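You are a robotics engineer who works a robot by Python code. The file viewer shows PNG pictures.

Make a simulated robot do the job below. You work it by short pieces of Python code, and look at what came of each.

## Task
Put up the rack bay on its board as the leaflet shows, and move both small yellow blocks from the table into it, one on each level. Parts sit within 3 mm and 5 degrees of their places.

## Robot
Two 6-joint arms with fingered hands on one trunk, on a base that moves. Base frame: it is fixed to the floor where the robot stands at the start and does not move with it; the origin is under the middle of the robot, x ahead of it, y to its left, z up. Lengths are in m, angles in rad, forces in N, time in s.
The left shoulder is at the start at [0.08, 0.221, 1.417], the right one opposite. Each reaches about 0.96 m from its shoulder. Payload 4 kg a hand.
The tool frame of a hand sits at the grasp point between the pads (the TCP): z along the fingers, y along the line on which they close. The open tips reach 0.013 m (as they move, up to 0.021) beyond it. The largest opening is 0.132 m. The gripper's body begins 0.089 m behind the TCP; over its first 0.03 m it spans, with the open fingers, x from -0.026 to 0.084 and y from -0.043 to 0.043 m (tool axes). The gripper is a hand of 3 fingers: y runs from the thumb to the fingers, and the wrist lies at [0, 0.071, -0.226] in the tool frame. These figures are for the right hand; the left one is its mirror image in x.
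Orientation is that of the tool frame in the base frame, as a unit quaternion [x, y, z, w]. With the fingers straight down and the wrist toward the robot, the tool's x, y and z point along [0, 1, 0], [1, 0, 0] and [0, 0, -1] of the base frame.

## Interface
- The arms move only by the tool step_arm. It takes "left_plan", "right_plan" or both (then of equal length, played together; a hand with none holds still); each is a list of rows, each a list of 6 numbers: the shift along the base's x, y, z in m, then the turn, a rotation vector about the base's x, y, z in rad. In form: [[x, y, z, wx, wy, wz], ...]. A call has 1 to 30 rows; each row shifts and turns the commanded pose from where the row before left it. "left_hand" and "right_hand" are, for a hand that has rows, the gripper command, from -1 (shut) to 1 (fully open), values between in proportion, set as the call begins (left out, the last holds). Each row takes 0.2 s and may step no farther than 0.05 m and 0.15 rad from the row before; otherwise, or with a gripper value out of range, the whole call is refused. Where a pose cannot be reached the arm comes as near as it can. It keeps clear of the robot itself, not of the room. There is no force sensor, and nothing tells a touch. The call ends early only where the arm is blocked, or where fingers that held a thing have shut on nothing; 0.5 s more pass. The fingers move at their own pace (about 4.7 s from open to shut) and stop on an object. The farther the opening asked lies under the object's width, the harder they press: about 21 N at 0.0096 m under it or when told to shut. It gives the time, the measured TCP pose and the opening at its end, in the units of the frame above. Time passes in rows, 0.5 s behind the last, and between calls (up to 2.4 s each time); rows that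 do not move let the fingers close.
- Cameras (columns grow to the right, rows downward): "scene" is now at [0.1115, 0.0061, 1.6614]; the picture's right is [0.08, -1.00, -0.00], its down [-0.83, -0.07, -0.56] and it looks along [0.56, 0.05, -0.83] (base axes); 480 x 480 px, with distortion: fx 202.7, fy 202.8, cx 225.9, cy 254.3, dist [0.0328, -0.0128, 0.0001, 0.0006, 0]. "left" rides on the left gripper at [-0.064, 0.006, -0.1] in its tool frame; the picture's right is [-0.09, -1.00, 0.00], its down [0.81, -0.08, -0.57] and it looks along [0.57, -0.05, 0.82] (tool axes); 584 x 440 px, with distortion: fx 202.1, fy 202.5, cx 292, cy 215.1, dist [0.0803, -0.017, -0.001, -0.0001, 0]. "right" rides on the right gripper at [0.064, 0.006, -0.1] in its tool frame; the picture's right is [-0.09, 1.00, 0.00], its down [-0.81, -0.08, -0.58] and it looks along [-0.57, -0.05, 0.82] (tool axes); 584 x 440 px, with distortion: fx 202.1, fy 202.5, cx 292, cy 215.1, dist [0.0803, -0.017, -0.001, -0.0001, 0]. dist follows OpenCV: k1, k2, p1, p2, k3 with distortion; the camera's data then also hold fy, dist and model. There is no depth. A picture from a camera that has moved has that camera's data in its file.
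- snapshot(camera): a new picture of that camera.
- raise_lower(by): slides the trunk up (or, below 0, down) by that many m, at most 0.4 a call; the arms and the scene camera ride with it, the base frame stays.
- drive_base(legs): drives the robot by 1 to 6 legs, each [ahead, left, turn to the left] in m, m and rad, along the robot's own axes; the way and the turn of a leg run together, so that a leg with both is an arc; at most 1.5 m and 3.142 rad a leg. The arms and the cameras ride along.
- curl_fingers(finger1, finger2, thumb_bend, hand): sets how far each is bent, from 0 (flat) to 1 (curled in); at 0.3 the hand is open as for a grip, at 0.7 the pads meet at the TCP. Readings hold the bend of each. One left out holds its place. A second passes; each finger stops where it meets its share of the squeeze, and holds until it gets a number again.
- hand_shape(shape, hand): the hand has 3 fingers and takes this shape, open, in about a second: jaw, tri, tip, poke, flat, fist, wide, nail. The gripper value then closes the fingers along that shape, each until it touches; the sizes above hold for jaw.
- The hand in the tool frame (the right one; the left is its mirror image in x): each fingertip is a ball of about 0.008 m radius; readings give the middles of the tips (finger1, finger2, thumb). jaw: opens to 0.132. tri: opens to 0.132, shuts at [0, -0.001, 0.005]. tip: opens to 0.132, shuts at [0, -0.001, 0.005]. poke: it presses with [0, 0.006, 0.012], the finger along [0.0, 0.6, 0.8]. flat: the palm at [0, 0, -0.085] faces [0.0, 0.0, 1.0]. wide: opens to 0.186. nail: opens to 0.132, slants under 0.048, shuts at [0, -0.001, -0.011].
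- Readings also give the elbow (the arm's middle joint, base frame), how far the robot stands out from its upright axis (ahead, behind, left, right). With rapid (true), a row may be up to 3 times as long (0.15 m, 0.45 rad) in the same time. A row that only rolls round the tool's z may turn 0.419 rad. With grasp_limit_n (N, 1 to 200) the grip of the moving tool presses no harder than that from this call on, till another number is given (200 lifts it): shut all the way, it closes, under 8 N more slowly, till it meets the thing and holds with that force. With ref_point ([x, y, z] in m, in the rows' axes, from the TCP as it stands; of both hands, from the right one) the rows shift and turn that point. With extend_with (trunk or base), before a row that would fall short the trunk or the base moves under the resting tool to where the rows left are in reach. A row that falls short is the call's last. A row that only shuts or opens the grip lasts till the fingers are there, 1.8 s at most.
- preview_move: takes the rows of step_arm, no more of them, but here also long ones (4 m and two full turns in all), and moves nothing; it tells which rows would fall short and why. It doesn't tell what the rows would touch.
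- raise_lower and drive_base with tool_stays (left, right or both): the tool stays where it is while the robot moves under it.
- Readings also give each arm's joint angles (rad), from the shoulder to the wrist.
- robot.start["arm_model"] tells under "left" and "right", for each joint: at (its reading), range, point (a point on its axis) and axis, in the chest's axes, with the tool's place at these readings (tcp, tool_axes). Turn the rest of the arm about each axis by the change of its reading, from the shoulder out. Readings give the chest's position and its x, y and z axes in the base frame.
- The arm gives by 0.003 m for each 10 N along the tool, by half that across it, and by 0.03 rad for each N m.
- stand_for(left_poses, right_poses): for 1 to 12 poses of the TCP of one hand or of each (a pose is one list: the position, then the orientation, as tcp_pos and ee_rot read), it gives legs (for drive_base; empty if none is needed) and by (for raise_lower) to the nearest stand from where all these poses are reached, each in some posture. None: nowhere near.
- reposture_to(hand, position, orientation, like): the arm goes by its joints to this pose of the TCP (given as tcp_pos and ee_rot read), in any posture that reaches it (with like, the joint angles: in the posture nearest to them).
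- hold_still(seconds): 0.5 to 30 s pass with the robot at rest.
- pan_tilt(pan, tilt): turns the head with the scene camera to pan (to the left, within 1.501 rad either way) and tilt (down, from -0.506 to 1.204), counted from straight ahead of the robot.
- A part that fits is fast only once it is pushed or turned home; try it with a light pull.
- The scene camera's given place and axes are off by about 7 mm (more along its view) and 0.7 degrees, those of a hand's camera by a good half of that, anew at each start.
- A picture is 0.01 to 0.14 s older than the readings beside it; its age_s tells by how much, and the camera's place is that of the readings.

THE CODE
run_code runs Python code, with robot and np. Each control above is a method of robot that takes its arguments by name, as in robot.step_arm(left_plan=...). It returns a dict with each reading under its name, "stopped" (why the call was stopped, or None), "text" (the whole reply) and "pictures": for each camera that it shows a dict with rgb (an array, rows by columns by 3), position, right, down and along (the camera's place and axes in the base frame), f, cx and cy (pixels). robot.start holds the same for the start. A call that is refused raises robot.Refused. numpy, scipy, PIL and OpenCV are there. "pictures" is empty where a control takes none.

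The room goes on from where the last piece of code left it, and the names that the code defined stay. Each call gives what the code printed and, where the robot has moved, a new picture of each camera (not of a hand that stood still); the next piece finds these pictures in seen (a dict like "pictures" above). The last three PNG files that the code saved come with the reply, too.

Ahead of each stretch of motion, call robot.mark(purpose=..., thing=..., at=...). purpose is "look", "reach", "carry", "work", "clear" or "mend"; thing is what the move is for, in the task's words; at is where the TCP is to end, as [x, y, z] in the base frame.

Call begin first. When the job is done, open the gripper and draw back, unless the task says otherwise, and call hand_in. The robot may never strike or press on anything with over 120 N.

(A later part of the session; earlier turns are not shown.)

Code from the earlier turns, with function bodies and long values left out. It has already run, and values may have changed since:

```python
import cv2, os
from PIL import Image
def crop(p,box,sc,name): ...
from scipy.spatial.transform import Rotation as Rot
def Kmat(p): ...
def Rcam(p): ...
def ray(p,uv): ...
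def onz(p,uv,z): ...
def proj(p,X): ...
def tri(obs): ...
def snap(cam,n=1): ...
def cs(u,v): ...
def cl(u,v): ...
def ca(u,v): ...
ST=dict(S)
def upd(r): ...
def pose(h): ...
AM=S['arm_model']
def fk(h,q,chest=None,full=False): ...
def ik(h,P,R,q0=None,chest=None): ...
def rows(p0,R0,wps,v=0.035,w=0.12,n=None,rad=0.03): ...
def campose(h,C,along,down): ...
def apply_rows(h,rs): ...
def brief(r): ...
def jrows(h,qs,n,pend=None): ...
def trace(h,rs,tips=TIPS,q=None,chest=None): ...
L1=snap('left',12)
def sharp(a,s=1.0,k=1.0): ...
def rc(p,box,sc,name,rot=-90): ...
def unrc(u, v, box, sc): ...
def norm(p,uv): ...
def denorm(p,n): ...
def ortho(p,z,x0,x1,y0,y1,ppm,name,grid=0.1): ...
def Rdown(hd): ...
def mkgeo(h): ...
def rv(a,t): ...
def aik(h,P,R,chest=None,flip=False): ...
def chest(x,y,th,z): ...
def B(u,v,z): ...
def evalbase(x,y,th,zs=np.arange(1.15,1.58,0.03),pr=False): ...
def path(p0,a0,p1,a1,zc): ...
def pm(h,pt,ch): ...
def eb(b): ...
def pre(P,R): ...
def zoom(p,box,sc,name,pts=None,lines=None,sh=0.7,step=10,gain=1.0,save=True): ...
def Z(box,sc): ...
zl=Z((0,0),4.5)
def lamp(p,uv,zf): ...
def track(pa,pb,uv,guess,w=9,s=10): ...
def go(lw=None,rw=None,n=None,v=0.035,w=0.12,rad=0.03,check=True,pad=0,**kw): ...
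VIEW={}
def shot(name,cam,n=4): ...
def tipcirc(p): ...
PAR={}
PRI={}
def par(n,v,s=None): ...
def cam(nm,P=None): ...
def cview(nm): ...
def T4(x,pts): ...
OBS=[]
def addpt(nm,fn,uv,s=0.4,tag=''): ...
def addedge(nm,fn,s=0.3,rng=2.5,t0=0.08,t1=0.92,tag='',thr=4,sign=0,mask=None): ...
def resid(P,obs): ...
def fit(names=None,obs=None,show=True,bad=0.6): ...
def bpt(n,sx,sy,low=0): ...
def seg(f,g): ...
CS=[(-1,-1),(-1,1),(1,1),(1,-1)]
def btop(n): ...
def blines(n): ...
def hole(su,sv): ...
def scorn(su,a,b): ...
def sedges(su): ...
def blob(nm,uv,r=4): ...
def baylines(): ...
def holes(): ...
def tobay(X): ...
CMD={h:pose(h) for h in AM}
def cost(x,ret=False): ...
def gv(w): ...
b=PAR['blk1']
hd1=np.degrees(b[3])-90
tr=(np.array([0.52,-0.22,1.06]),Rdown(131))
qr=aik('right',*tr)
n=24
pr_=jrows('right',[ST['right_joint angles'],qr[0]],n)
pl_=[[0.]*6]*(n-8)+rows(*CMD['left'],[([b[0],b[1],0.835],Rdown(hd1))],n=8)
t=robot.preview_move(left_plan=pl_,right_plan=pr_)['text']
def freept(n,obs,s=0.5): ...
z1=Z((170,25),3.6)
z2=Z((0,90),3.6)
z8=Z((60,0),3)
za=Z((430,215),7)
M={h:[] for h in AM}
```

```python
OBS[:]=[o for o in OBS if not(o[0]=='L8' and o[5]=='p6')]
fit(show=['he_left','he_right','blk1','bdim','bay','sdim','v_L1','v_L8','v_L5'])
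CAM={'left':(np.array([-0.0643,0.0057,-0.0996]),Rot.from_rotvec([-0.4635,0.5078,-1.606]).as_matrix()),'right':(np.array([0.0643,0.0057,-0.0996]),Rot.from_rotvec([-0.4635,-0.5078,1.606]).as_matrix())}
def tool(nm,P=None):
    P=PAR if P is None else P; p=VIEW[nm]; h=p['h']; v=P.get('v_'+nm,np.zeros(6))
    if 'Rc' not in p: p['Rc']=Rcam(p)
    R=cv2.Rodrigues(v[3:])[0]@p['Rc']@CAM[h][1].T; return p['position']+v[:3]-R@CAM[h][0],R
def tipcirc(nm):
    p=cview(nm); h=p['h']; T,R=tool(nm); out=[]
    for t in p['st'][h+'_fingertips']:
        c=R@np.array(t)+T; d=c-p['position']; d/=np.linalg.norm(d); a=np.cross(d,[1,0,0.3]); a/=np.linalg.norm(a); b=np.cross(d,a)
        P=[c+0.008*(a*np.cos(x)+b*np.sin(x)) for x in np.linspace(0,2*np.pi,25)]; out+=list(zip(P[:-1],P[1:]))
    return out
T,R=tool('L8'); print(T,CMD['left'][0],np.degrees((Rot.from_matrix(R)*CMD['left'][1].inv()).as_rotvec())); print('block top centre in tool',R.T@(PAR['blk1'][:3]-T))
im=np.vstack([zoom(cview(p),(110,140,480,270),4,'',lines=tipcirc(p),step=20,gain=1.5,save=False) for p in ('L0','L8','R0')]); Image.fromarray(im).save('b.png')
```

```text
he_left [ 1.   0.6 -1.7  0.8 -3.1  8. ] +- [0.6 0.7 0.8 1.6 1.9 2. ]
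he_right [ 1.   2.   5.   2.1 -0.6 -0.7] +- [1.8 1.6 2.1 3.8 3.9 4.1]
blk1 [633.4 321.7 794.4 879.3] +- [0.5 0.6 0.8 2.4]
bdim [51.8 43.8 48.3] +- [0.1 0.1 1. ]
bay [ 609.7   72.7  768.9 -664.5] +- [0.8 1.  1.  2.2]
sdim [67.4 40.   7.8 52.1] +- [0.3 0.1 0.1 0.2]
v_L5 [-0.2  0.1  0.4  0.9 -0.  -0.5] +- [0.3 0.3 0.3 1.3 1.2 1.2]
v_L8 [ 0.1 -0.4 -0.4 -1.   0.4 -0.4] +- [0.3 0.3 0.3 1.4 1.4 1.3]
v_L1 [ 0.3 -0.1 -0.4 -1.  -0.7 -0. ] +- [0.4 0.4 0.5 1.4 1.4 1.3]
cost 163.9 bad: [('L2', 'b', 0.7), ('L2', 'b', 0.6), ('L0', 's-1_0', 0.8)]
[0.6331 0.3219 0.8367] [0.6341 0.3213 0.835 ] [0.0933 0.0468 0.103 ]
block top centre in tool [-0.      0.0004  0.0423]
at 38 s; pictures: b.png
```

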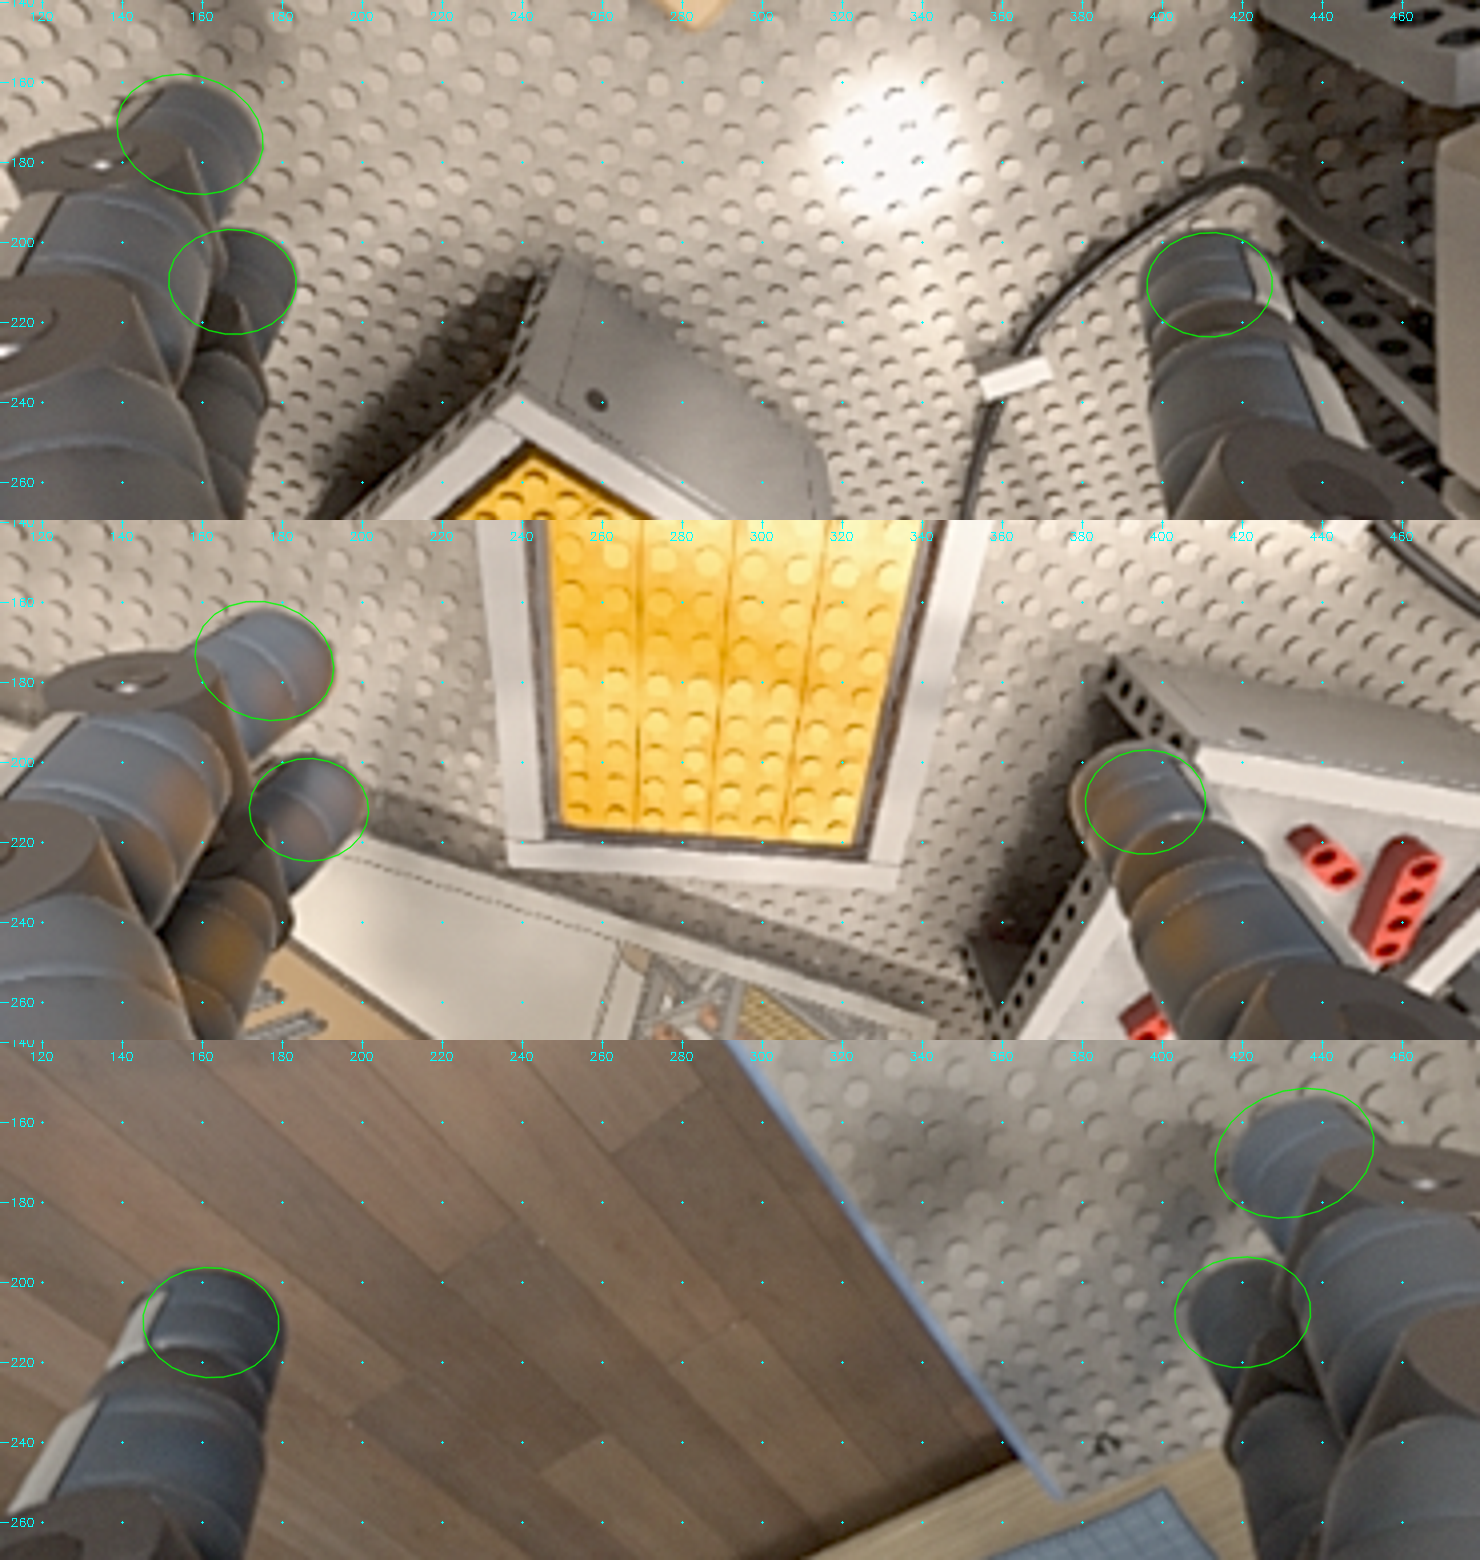

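```python
def lift(by,stay=None):
    r=upd(robot.raise_lower(by=by,**({'tool_stays':stay} if stay else {}))); brief(r)
    for h in AM:
        if r['stopped']: CMD[h]=pose(h)
        elif stay not in (h,'both'): CMD[h]=(CMD[h][0]+[0,0,by],CMD[h][1])
    return r
def grip(h,val,n=1,**kw):
    r=upd(robot.step_arm(**{h+'_plan':[[0.]*6]*n,h+'_hand':val},**kw)); brief(r); print(r[h+'_fingertips'],r[h+'_bend']); return r
lift(-0.0415)
shot('L9','left')
for i,e in enumerate(btop('blk1')): addedge('L9',e,tag='b%d'%i,rng=2.5)
fit(names=['v_L9','blk1'],show=['blk1','v_L9'])
T,R=tool('L9'); bt_=R.T@(PAR['blk1'][:3]-T); print('block top centre in tool',bt_)
if abs(bt_[2]-0.0008)<0.0015:
    r=grip('left',-1); print(r['text'])
    shot('L10','left'); zoom(cview('L10'),(100,60,480,380),3.6,'a.png',step=20,lines=blines('blk1')+tipcirc('L10'))
```

```text
t 38.6 stopped: None
left [0.6332, 0.3215, 0.7959] [0.905, 0.426, 0.0, -0.001] w 0.1119 q [0.089, 0.702, 0.0, 0.656, -0.499, -1.85, -0.812]
right [0.5198, -0.2226, 1.0195] [-0.351, 0.936, -0.003, 0.002] w 0.1317 q [-0.14, 0.183, 0.0, 2.164, -0.607, -1.861, -2.457]
chest [0.0198, -0.008, 1.3944] base [0.0131, -0.0052, 0.023]
v_L9 [-0.9  0.3 -0.   0.3  0.5  1.2] +- [0.2 0.2 0.2 1.3 1.3 1.3]
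blk1 [633.4 321.7 794.4 879. ] +- [0.  0.  0.1 0.9]
cost 173.5 bad: [('L2', 'b', 0.6), ('L2', 'b', 0.6), ('L0', 's-1_0', 0.8), ('L9', 'b0', 0.9), ('L9', 'b1', 1.0)]
block top centre in tool [-0.0003  0.0002  0.0011]
t 40.4 stopped: None
left [0.6328, 0.3224, 0.795] [0.905, 0.426, 0.0, 0.0] w 0.0813 q [0.089, 0.705, 0.0, 0.649, -0.497, -1.847, -0.81]
right [0.5201, -0.224, 1.0181] [-0.351, 0.936, -0.003, 0.002] w 0.1317 q [-0.141, 0.182, 0.0, 2.164, -0.607, -1.859, -2.456]
chest [0.0187, -0.0076, 1.3942] base [0.0131, -0.0052, 0.023]
[[-0.0119, 0.0493, 0.005], [0.0119, 0.0497, 0.0049], [-0.0005, -0.0494, 0.0036]] [0.45, 0.45, 0.47]
time_s: 40.4
left_tcp_pos: [0.6328, 0.3224, 0.795]
left_ee_rot: [0.905, 0.426, 0.0, 0.0]
left_gripper_width: 0.0813
left_shape: jaw
left_bend: [0.45, 0.45, 0.47]
left_fingertips: [[-0.0119, 0.0493, 0.005], [0.0119, 0.0497, 0.0049], [-0.0005, -0.0494, 0.0036]]
left_joint angles: [0.089, 0.705, 0.0, 0.649, -0.497, -1.847, -0.81]
left_elbow: [0.3621, 0.2415, 1.1353]
right_tcp_pos: [0.5201, -0.224, 1.0181]
right_ee_rot: [-0.351, 0.936, -0.003, 0.002]
right_gripper_width: 0.1317
right_shape: jaw
right_bend: [0.3, 0.3, 0.3]
right_fingertips: [[0.0115, 0.0737, 0.0048], [-0.0123, 0.0737, 0.0044], [-0.0001, -0.0747, 0.004]]
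right_joint angles: [-0.141, 0.182, 0.0, 2.164, -0.607, -1.859, -2.456]
right_elbow: [0.2015, -0.2113, 1.0306]
left joints allow a turn about the tool's z of: [2.094, -0.524]
trunk travel left (down, up): [-0.647, 0.193]
robot x, y, heading: [0.0131, -0.0052, 0.023]
stands out: [0.732, 0.29, 0.378, 0.301]
chest position: [0.0187, -0.0076, 1.3942]
chest axes: [[0.9999, 0.0153, -0.0029], [-0.0153, 0.9999, -0.0003], [0.0029, 0.0003, 1.0]]
head pan, tilt: [0.08, 1.079]
at 40 s; pictures: scene, right, left, a.png
```

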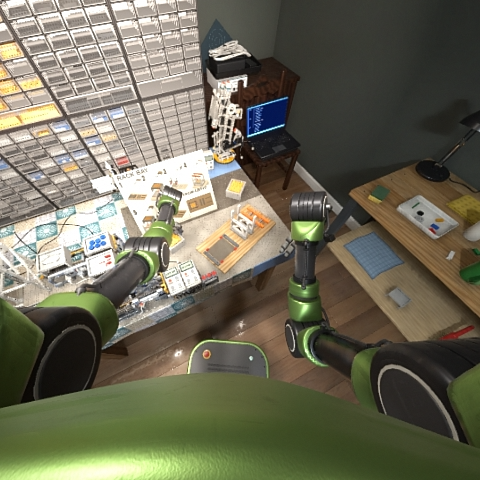

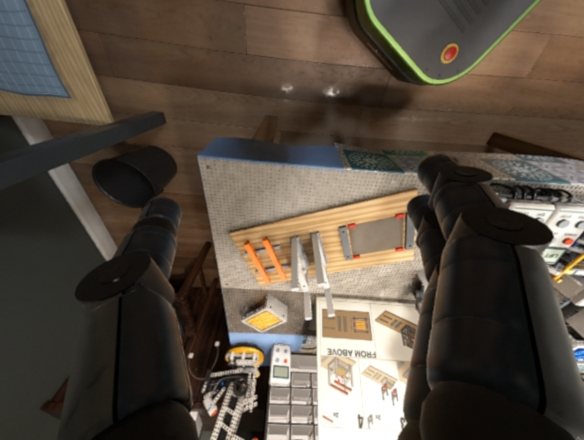

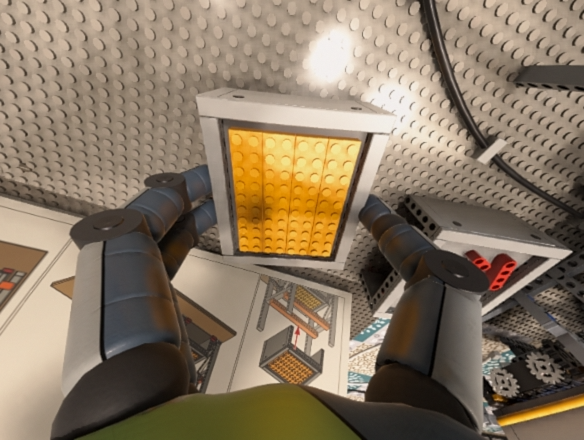

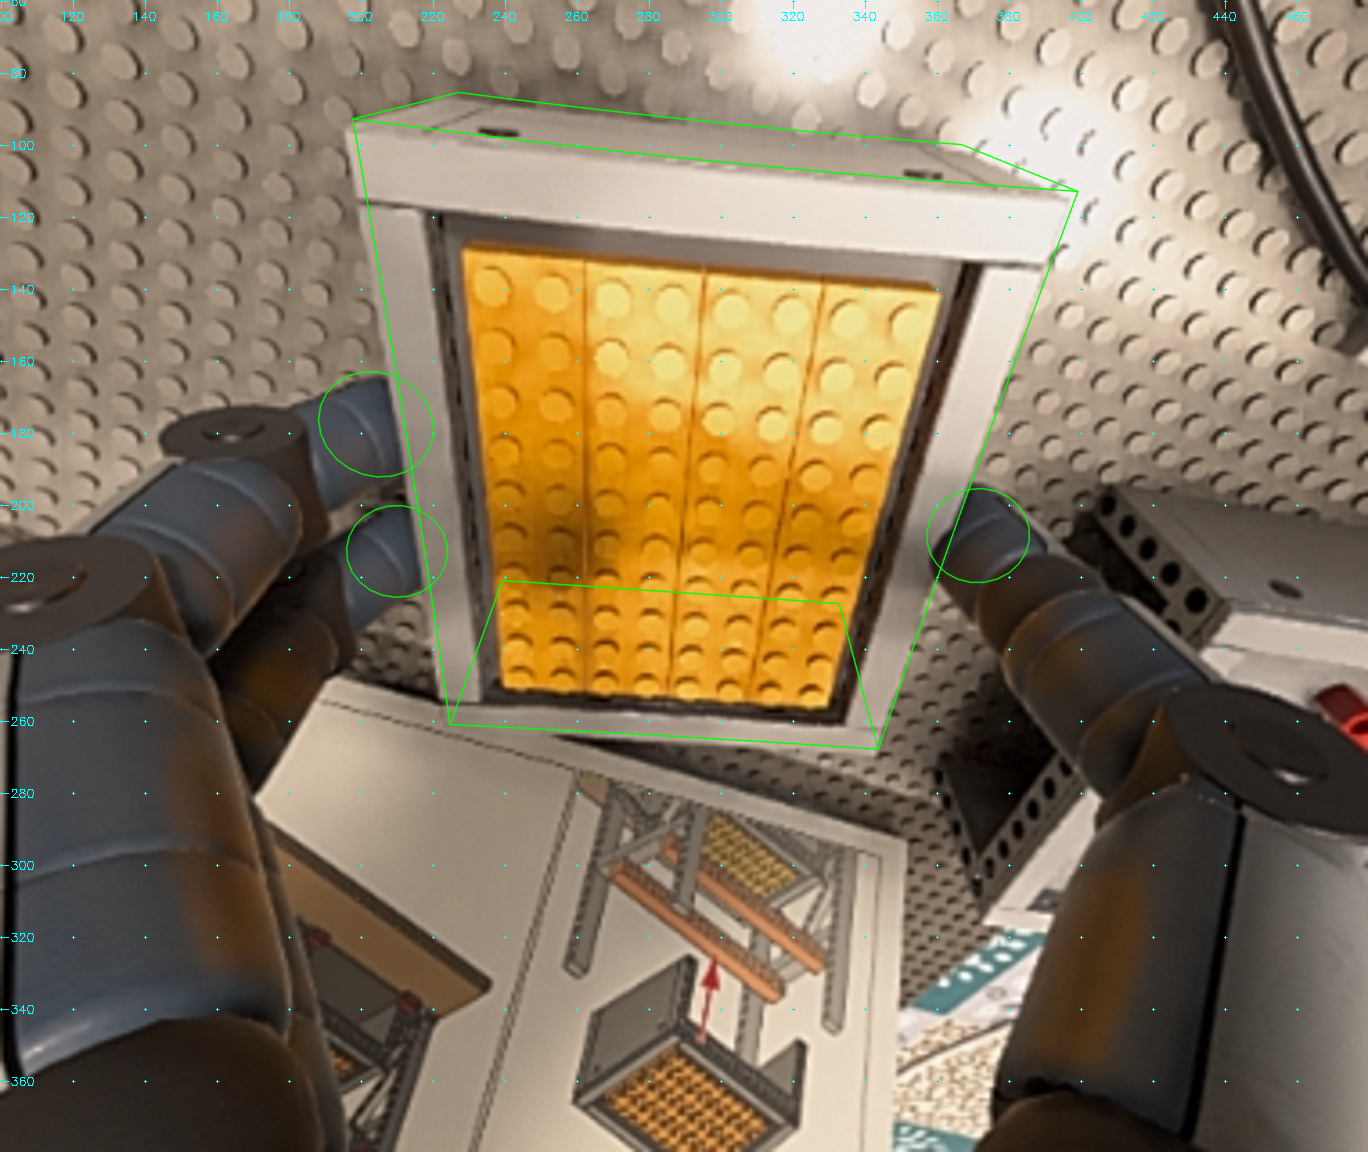

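```python
by4=PAR['bay'].copy(); hdb=np.degrees(by4[3])
p0,R0=CMD['left']
robot.mark(purpose='carry',thing='small yellow block (lower level)',at=[float(by4[0]),float(by4[1]),0.808])
r=go(lw=[(p0+[0,0,0.028],R0),([0.628,0.27,0.838],Rdown(hd1-18)),([by4[0]+0.003,by4[1]+0.02,0.838],Rdown(hdb-84)),([by4[0],by4[1],0.827],Rdown(hdb-90))],v=0.025,w=0.11,rad=0.02)
print(r['left_fingertips'])
shot('L11','left'); shot('R11','right')
T,R=tool('L11'); par('blk1h',np.r_[T+R@bt_,by4[3],0,0])
zoom(cview('L11'),(100,20,480,340),3.6,'a.png',step=20,lines=blines('blk1h')+baylines())
zoom(cview('R11'),(300,170,430,280),9,'b.png',step=10,lines=blines('blk1h')+baylines());
```

```text
t 44.4 stopped: None
left [0.6085, 0.0723, 0.829] [0.945, -0.326, 0.002, 0.002] w 0.0809 q [-0.41, 0.354, 0.0, 1.328, -0.67, -1.482, -1.843]
right [0.5201, -0.2241, 1.0172] [-0.352, 0.936, -0.002, 0.002] w 0.1317 q [-0.14, 0.183, 0.0, 2.161, -0.607, -1.857, -2.454]
chest [0.0172, -0.0077, 1.3948] base [0.0131, -0.0052, 0.023]
[[-0.0119, 0.0493, 0.005], [0.0123, 0.049, 0.0052], [-0.0005, -0.0494, 0.0036]]
at 44 s; pictures: scene, left, a.png, b.png
```

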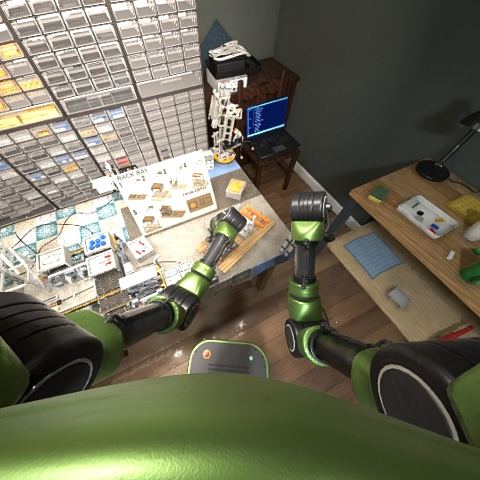

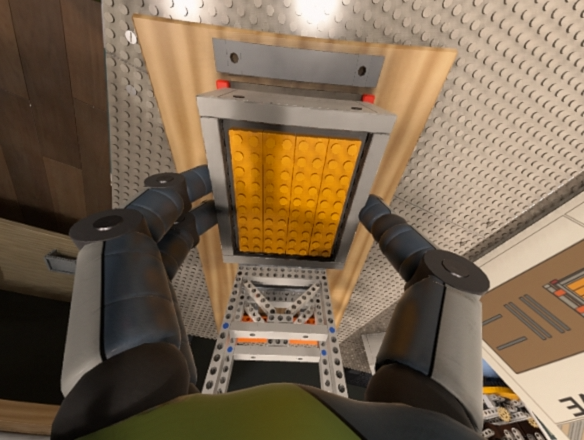

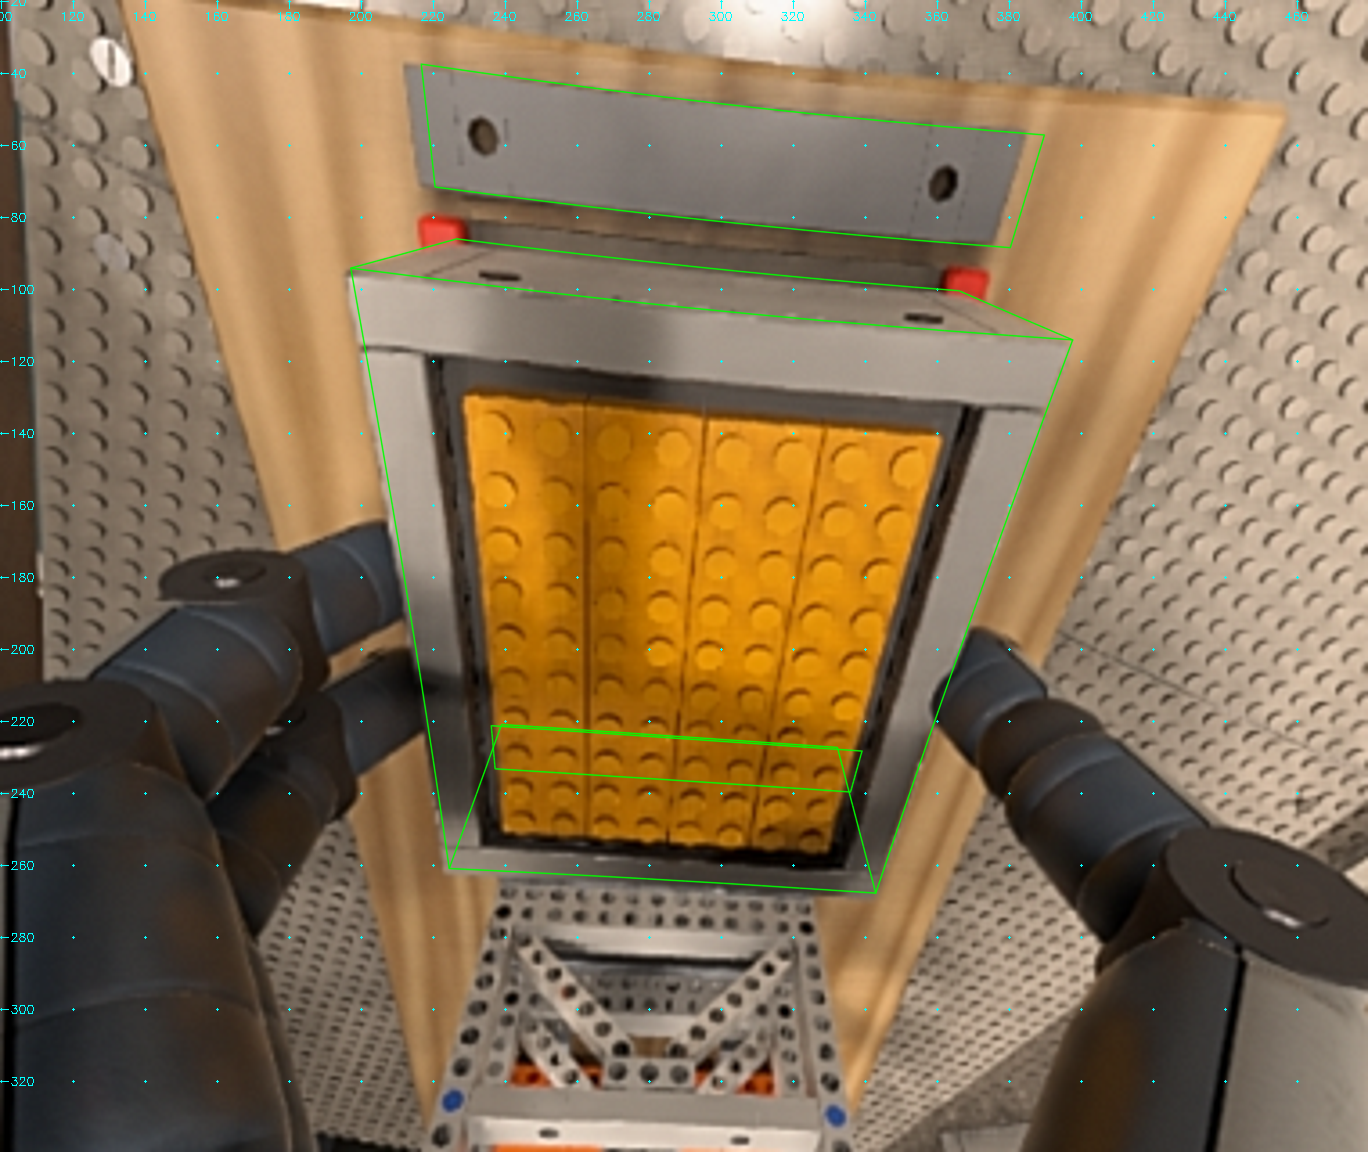

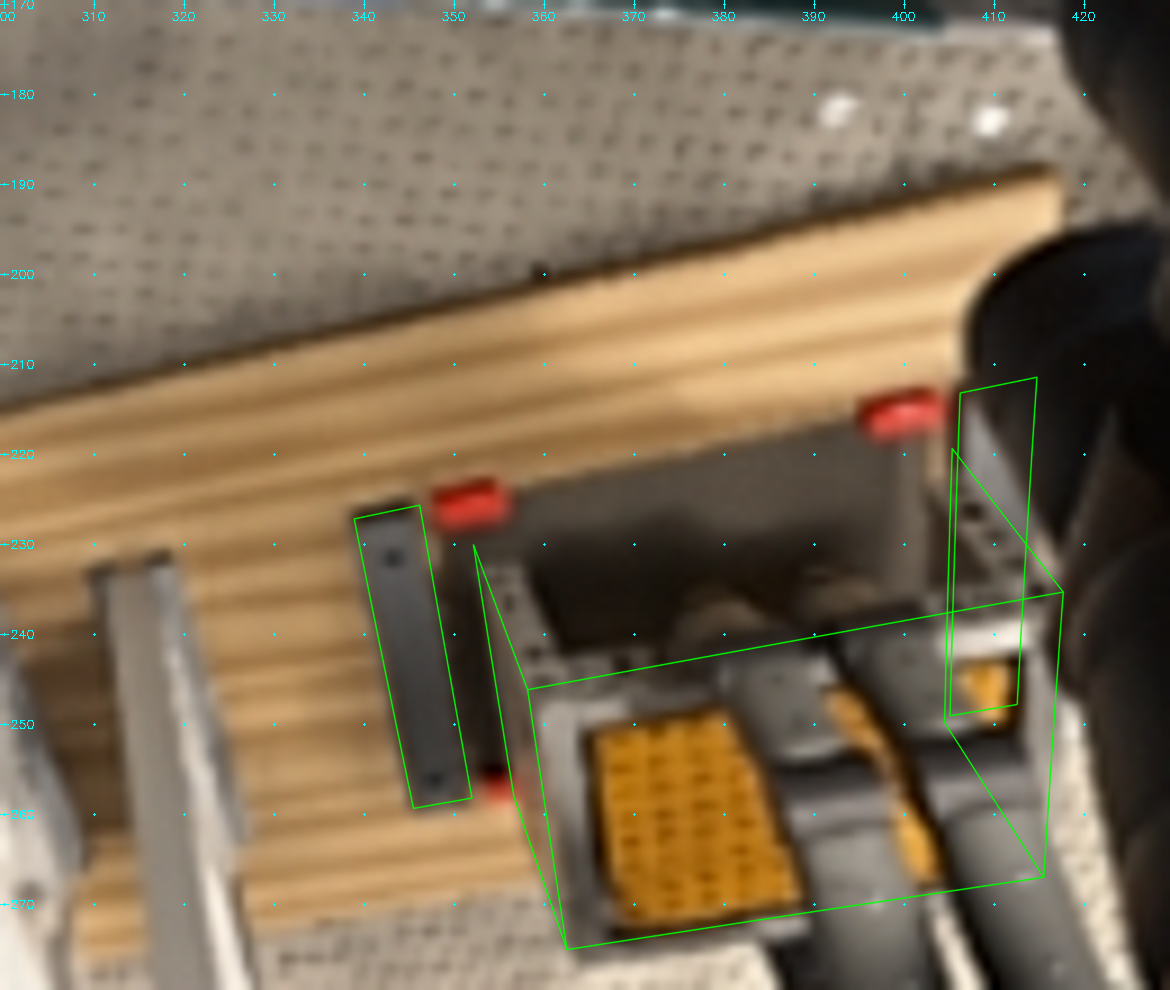

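```python
def loose(nm,t=0.003,r_=0.004):
    cam(nm); PRI['v_'+nm]=(np.zeros(6),np.array([t]*3+[r_]*3))
loose('L11')
zz=Z((100,20),3.6)
for hh,uv in [((-1,-1),zz(483,136)),((-1,1),zz(943,184))]: addpt('L11',hole(*hh),blob('L11',uv,7.5),0.25,'hole')
fit(names=['v_L11'],show=False)
for i,e in enumerate(sedges(-1)): addedge('L11',e,tag='s%d'%i,rng=2,t0=.15,t1=.85)
for i,e in enumerate(btop('blk1h')): addedge('L11',e,tag='b%d'%i,rng=3,mask=lambda uv:(uv[:,1]<160)|(uv[:,1]>232))
for e in [seg(bpt('blk1h',-1,-1),bpt('blk1h',-1,-1,1)),seg(bpt('blk1h',-1,1),bpt('blk1h',-1,1,1)),seg(bpt('blk1h',-1,-1,1),bpt('blk1h',-1,1,1))]: addedge('L11',e,tag='bl',rng=2.5)
for i,e in enumerate(sedges(1)): addedge('R11',e,tag='s%d'%i,rng=1.5,t0=.15,t1=.85)
zb=Z((300,170),9)
for hh,uv in [((1,-1),zb(393,557)),((1,1),zb(433,779))]: addpt('R11',hole(*hh),uv,0.3,'hole')
fit(show=['he_left','he_right','blk1h','bdim','bay','sdim','v_L11','v_R11'])
print('block rel bay',tobay(PAR['blk1h'][:3]),np.degrees(PAR['blk1h'][3]-PAR['bay'][3]),'feet',tobay([bpt('blk1h',*c,1)(PAR) for c in CS]))
c=cview('L11'); print('stops',tobay(onz(c,[zz(464,219),zz(947,268)],PAR['bay'][2]-0.0005)))
print('board corner',[ (tobay(X),e) for X,e in [tri([(c,zz(1287,107)),(cview('L0'),(283.3,147.8)),(cview('L2'),zl(815,715))])]])
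zoom(cview('L11'),(180,20,420,280),5,'a.png',step=20,lines=blines('blk1h')+baylines(),pts=holes())
zoom(cview('L11'),(190,255,360,400),8,'b.png');
```

```text
he_left [ 1.5  0.6 -1.7  0.8 -4.5  8.3] +- [0.6 0.6 0.8 1.5 1.8 1.9]
he_right [ 0.7  2.1  4.8  3.5 -0.1 -1.1] +- [1.8 1.5 2.1 3.5 3.6 4. ]
bdim [51.9 43.8 47.8] +- [0.1 0.1 0.9]
bay [ 609.6   72.7  768.9 -665.1] +- [0.8 0.9 0.9 2.1]
sdim [67.5 40.1  7.8 52.1] +- [0.2 0.1 0.  0.1]
blk1h [ 607.8   72.4  829.4 -661.    18.1   -4.8] +- [0.8 0.8 1.  3.3 8.8 4.8]
v_L11 [ 1.6  1.9 -0.2  0.4 -0.4 -4.8] +- [1.1 1.1 0.5 3.9 3.9 2. ]
v_R11 [-0.2 -0.1 -0.3 -1.1  1.2  0.5] +- [0.5 0.5 0.5 1.2 1.3 1.3]
cost 257.9 bad: [('L2', 'b', 0.6), ('L2', 'b', 0.6), ('L0', 's-1_0', 0.7), ('L9', 'b0', 0.9), ('L9', 'b1', 1.0), ('L11', 'b0', 1.1), ('L11', 'b2', 0.6)]
block rel bay [-1.2405 -1.3685 60.4521] 0.2340357842945429 feet [[-52.6982 -44.5505  11.5697]
 [-53.0602  43.1254  13.1542]
 [ 50.6718  43.5446  13.6548]
 [ 51.0338 -44.1313  12.0702]]
stops [[-55.5925 -44.6302  -0.5   ]
 [-55.3953  44.6439  -0.5   ]]
board corner [(array([-80.8333,  99.0889, -10.7032]), [array([-0.8,  0.3]), array([0.4, 0.1]), array([0.1, 0.4])])]
at 44 s; pictures: a.png, b.png
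```

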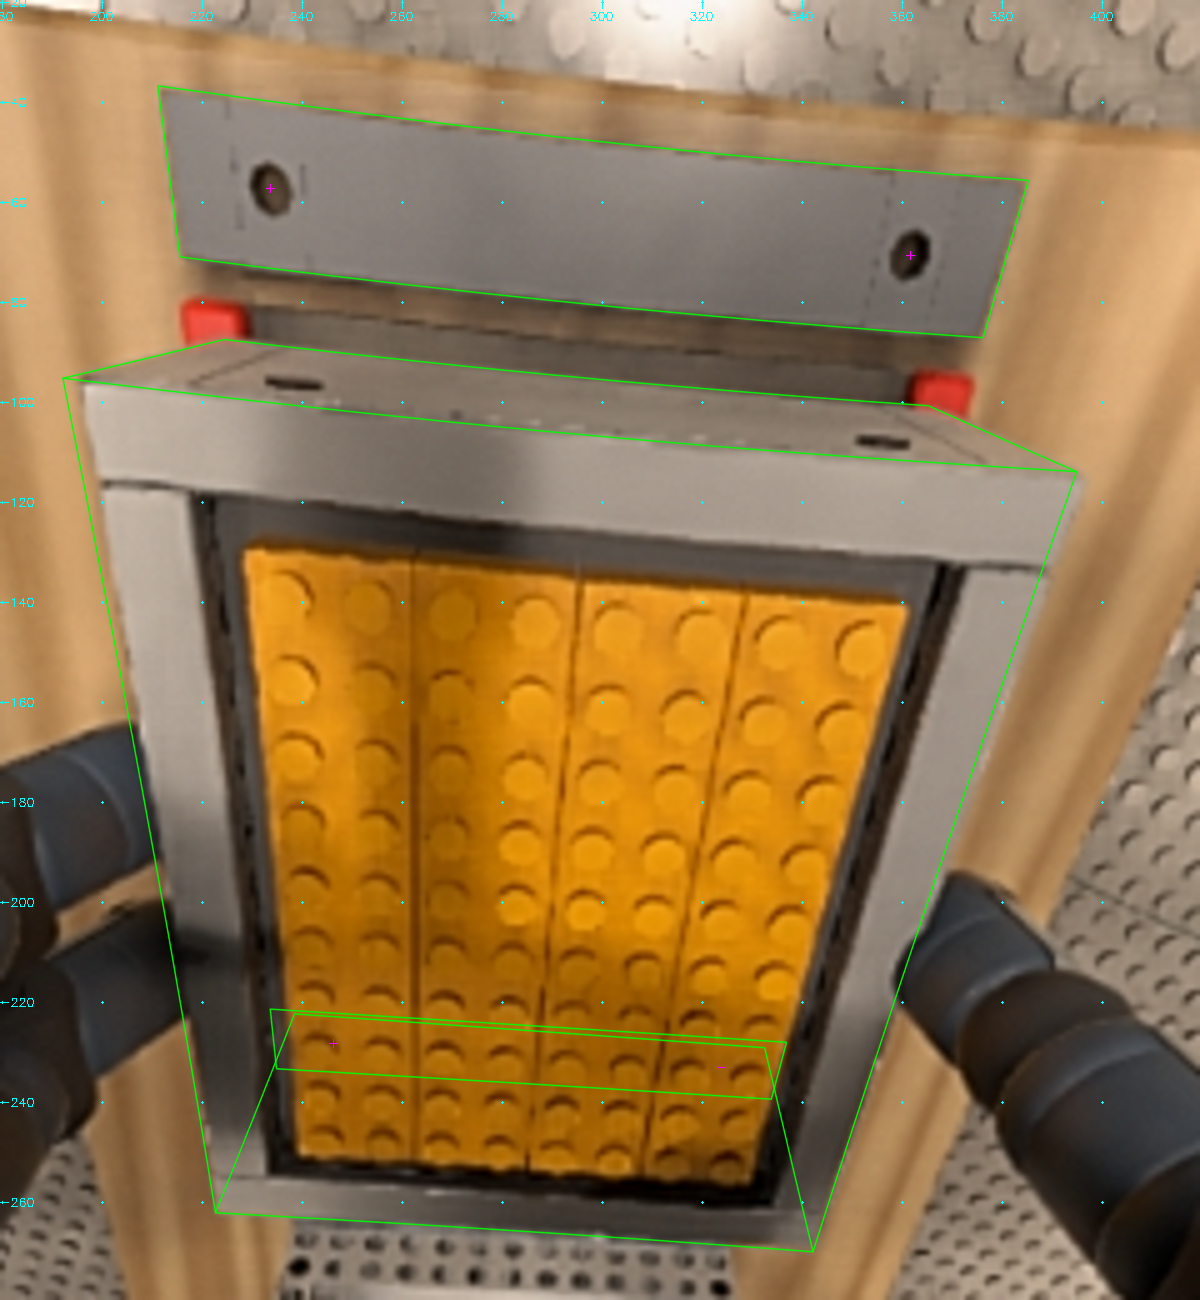

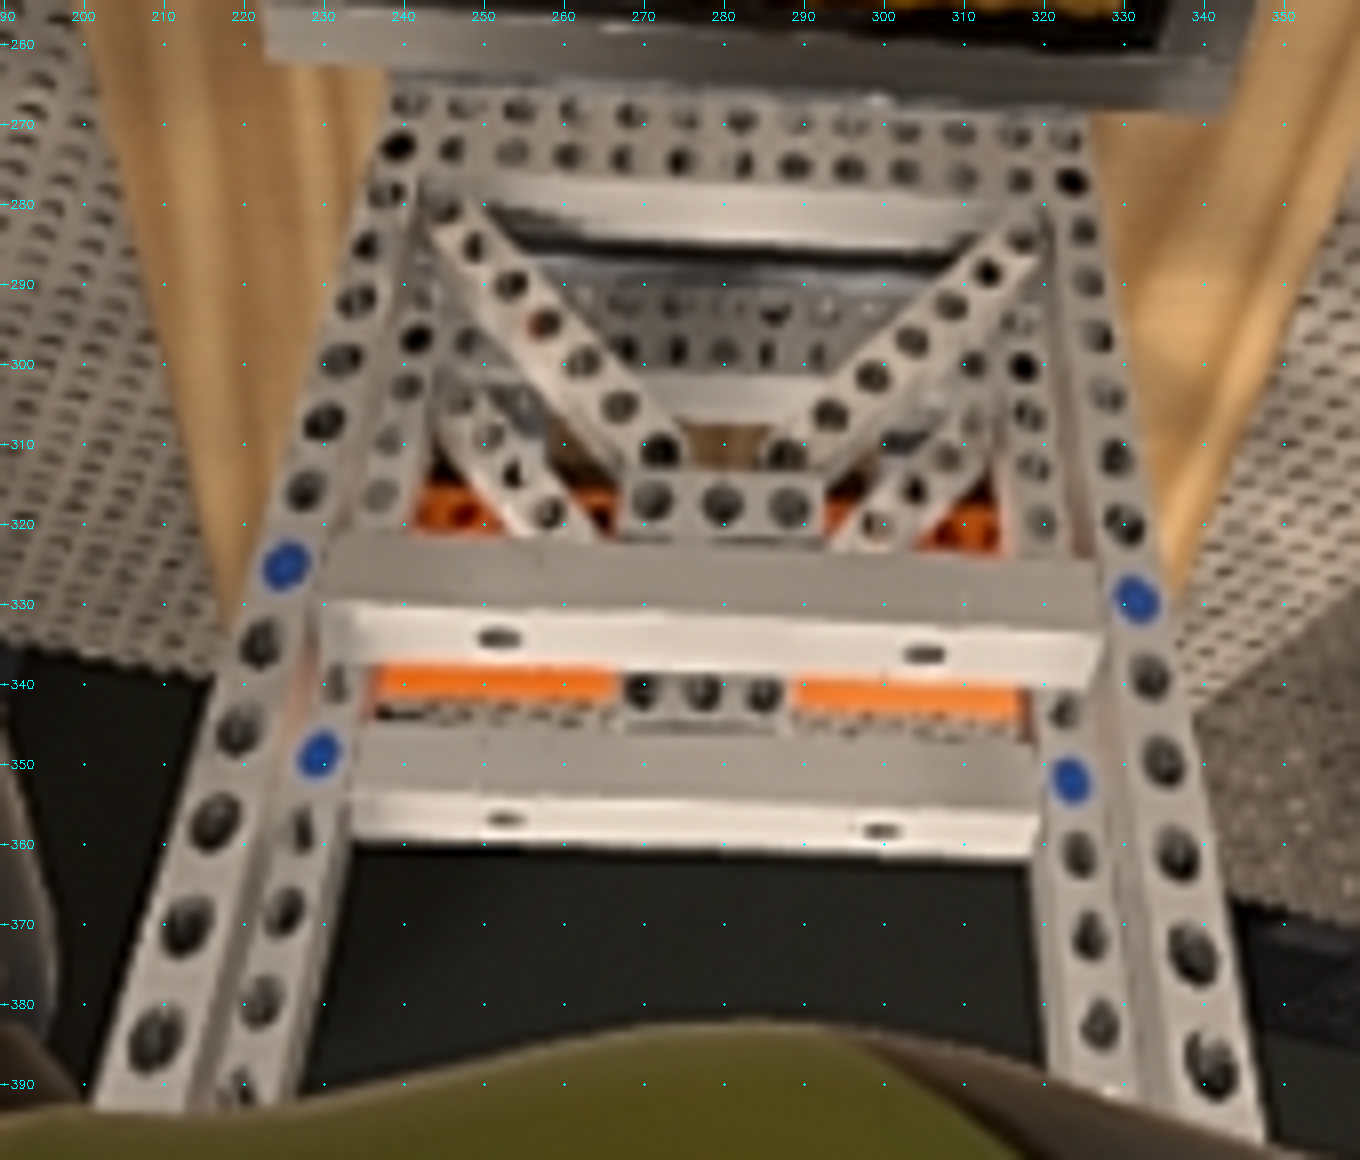

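```python
def drop(nm,pre_): OBS[:]=[o for o in OBS if not(o[0]==nm and o[5].startswith(pre_))]
def of(*nms): return [o for o in OBS if o[0] in nms]
drop('L11','b'); drop('L9','b')
zz=Z((180,20),5)
for c_,uv in [((-1,-1),(82,378)),((-1,1),(1086,472)),((1,1),(824,1256)),((1,-1),(214,1215))]: addpt('L11',bpt('blk1h',*c_),zz(*uv),0.8,'bc')
for c_,uv in [((-1,-1),(232,337)),((-1,1),(937,407))]: addpt('L11',bpt('blk1h',*c_,1),zz(*uv),1.0,'bc')
fit(names=['blk1h'],obs=of('L11'))
for i,e in enumerate(btop('blk1h')): addedge('L11',e,tag='b%d'%i,rng=1.8,mask=lambda uv:(uv[:,1]<160)|(uv[:,1]>232))
for e in [seg(bpt('blk1h',-1,-1),bpt('blk1h',-1,-1,1)),seg(bpt('blk1h',-1,1),bpt('blk1h',-1,1,1)),seg(bpt('blk1h',-1,-1,1),bpt('blk1h',-1,1,1))]: addedge('L11',e,tag='bl',rng=1.8)
fit(names=['blk1h'],obs=of('L11'))
feet=tobay([bpt('blk1h',*c,1)(PAR) for c in CS])
print('block rel bay',tobay(PAR['blk1h'][:3]),np.degrees(PAR['blk1h'][3]-PAR['bay'][3]),'feet',feet)
zoom(cview('L11'),(180,20,420,280),5,'a.png',step=20,lines=blines('blk1h')+baylines(),pts=holes());
```

```text
blk1h [ 608.3   73.3  829.5 -665.    15.1  -14.5] +- [0.2 0.3 0.4 3.7 9.3 6.1]
cost 20.1 bad: [('L11', 'bc', 0.7), ('L11', 'bc', 0.8), ('L11', 'bc', 0.6)]
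blk1h [ 608.4   73.2  829.3 -669.4    7.7   -5.9] +- [0.1 0.1 0.1 1.2 5.3 1.7]
cost 57.1 bad: [('L11', 'bc', 0.7), ('L11', 'bc', 0.6), ('L11', 'bc', 1.4), ('L11', 'bc', 0.6), ('L11', 'b2', 0.6)]
block rel bay [-1.2825 -0.3151 60.4224] -0.24718680012572541 feet [[-53.0541 -43.5667  11.9345]
 [-52.6777  44.1209  12.6098]
 [ 51.0536  43.671   13.2183]
 [ 50.6772 -44.0165  12.543 ]]
at 44 s; pictures: a.png
```

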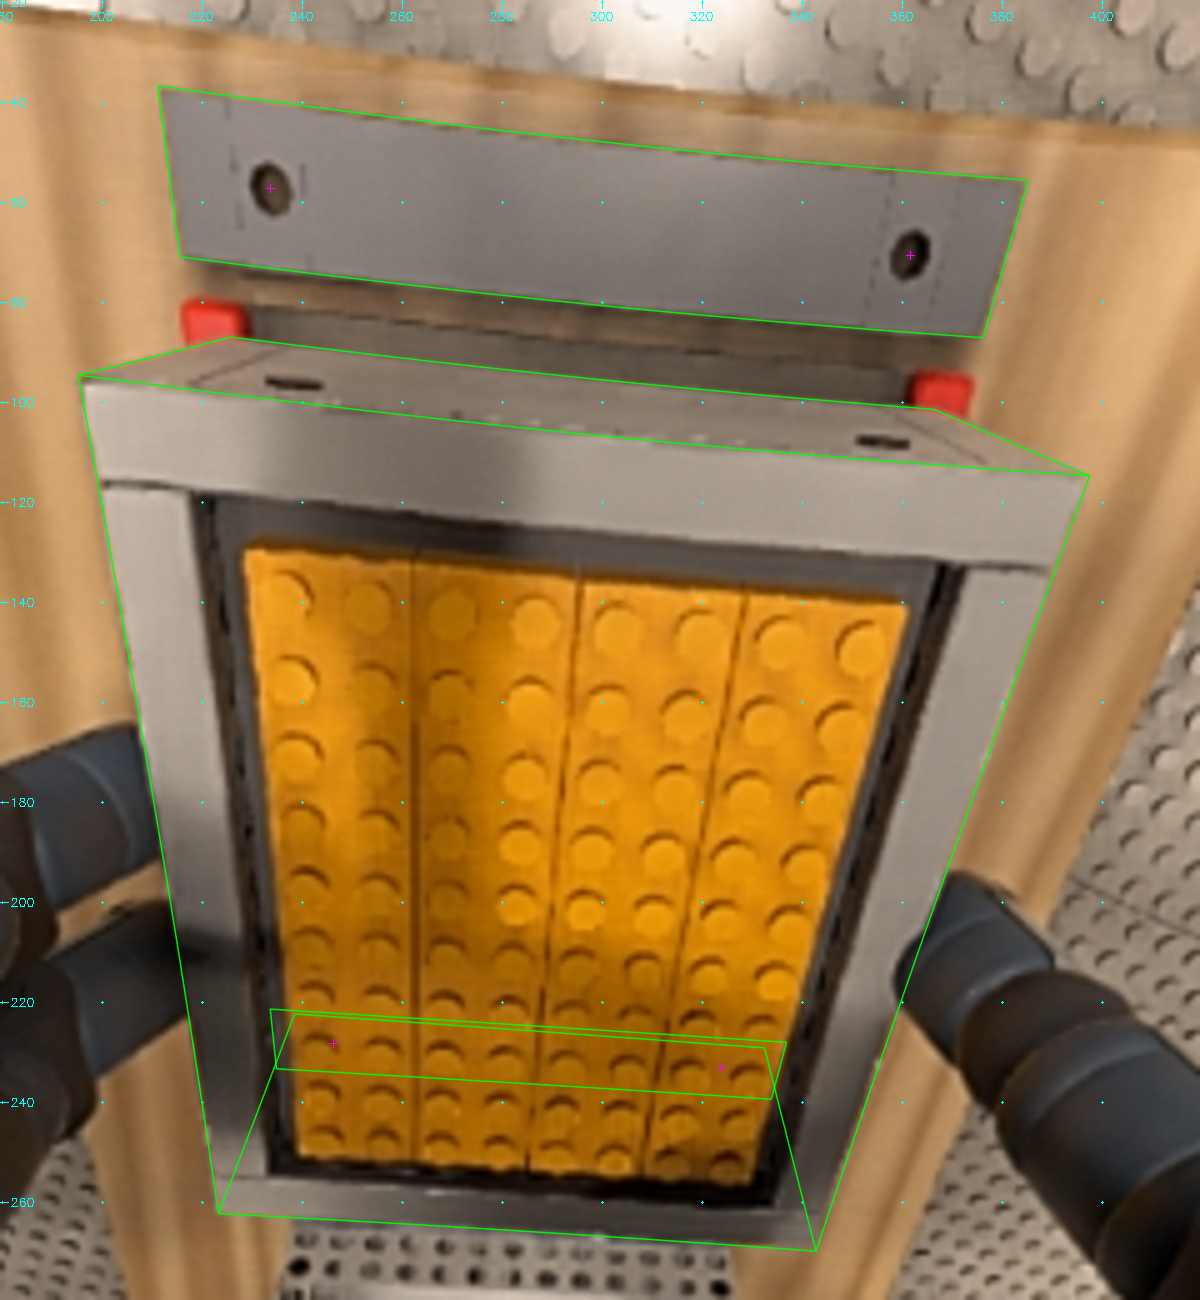

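```python
def bayv(du,dv,dz): return Rot.from_rotvec([0,0,PAR['bay'][3]]).apply(np.array([du,dv,dz])/1000.)
def BP(du,dv,dz): return PAR['bay'][:3]+bayv(du,dv,dz)
p0,R0=CMD['left']; Rn=Rot.from_rotvec([0,0,0.004])*R0
r=go(lw=[(p0+bayv(1,0,-8),Rn),(p0+bayv(1,0,-22),Rn)],v=0.006,rad=0.002)
shot('L12','left'); loose('L12'); PAR['v_L12']=PAR['v_L11'].copy()
def autoholes(nm,hs,r_):
    for hh in hs:
        uv=proj(cview(nm),hole(*hh)(PAR))[0]; b_=blob(nm,uv,r_); addpt(nm,hole(*hh),b_,0.25,'hole'); print('hole off',b_-uv)
autoholes('L12',[(-1,-1),(-1,1)],9); fit(names=['v_L12'],obs=of('L12'),show=False)
for i,e in enumerate(sedges(-1)): addedge('L12',e,tag='s%d'%i,rng=2,t0=.15,t1=.85)
fit(names=['v_L12'],obs=of('L12'))
def carry_pose(n_old,v_old,v_new):
    x=PAR[n_old]; C0,R0=cam(v_old); C1,R1=cam(v_new); D=R1@R0.T
    Rm=D@(T4(x,np.eye(3))-x[:3]).T; yaw=np.arctan2(Rm[1,0]-Rm[0,1],Rm[0,0]+Rm[1,1]); t=Rot.from_matrix(Rot.from_rotvec([0,0,-yaw]).as_matrix()@Rm).as_rotvec()
    return np.r_[C1+D@(x[:3]-C0),yaw,t[:2]]
par('blk1g',carry_pose('blk1h','L11','L12'))
for i,e in enumerate(btop('blk1g')): addedge('L12',e,tag='b%d'%i,rng=2.5,mask=lambda uv:(uv[:,1]<160)|(uv[:,1]>232))
for e in [seg(bpt('blk1g',-1,-1),bpt('blk1g',-1,-1,1)),seg(bpt('blk1g',-1,1),bpt('blk1g',-1,1,1)),seg(bpt('blk1g',-1,-1,1),bpt('blk1g',-1,1,1))]: addedge('L12',e,tag='bl',rng=1.8)
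fit(names=['blk1g'],obs=of('L12'))
print('block rel bay',tobay(PAR['blk1g'][:3]),np.degrees(PAR['blk1g'][3]-PAR['bay'][3]),'feet',tobay([bpt('blk1g',*c,1)(PAR) for c in CS]))
zoom(cview('L12'),(180,20,420,280),5,'a.png',step=20,lines=blines('blk1g')+baylines(),pts=holes());
```

```text
t 45.8 stopped: None
left [0.6088, 0.0708, 0.8073] [0.946, -0.325, 0.002, 0.002] w 0.0806 q [-0.408, 0.363, 0.0, 1.253, -0.674, -1.429, -1.803]
right [0.5199, -0.2241, 1.0173] [-0.352, 0.936, -0.002, 0.002] w 0.1317 q [-0.14, 0.182, 0.0, 2.162, -0.607, -1.857, -2.454]
chest [0.017, -0.0077, 1.3949] base [0.0131, -0.0052, 0.023]
hole off [ 0.5566 -3.0268]
hole off [ 1.2411 -2.8722]
v_L12 [ 2.3  0.9  0.8  0.3 -0.6 -4.8] +- [0.6 0.6 0.2 3.8 3.9 1.4]
cost 22.5 bad: [('L12', 's0', 0.7)]
blk1g [ 610.    73.1  807.7 -670.4   -2.7    0.4] +- [0.1 0.1 0.1 1.3 6.1 1.8]
cost 52.6 bad: [('L12', 's0', 0.7), ('L12', 'b0', 0.8)]
block rel bay [ 0.1054  0.5873 38.7842] -0.30162474296020475 feet [[-52.0091 -43.1145  -8.9264]
 [-51.5475  44.5749  -9.165 ]
 [ 52.1851  44.0288  -9.2013]
 [ 51.7235 -43.6606  -8.9627]]
at 46 s; pictures: scene, left, a.png
```

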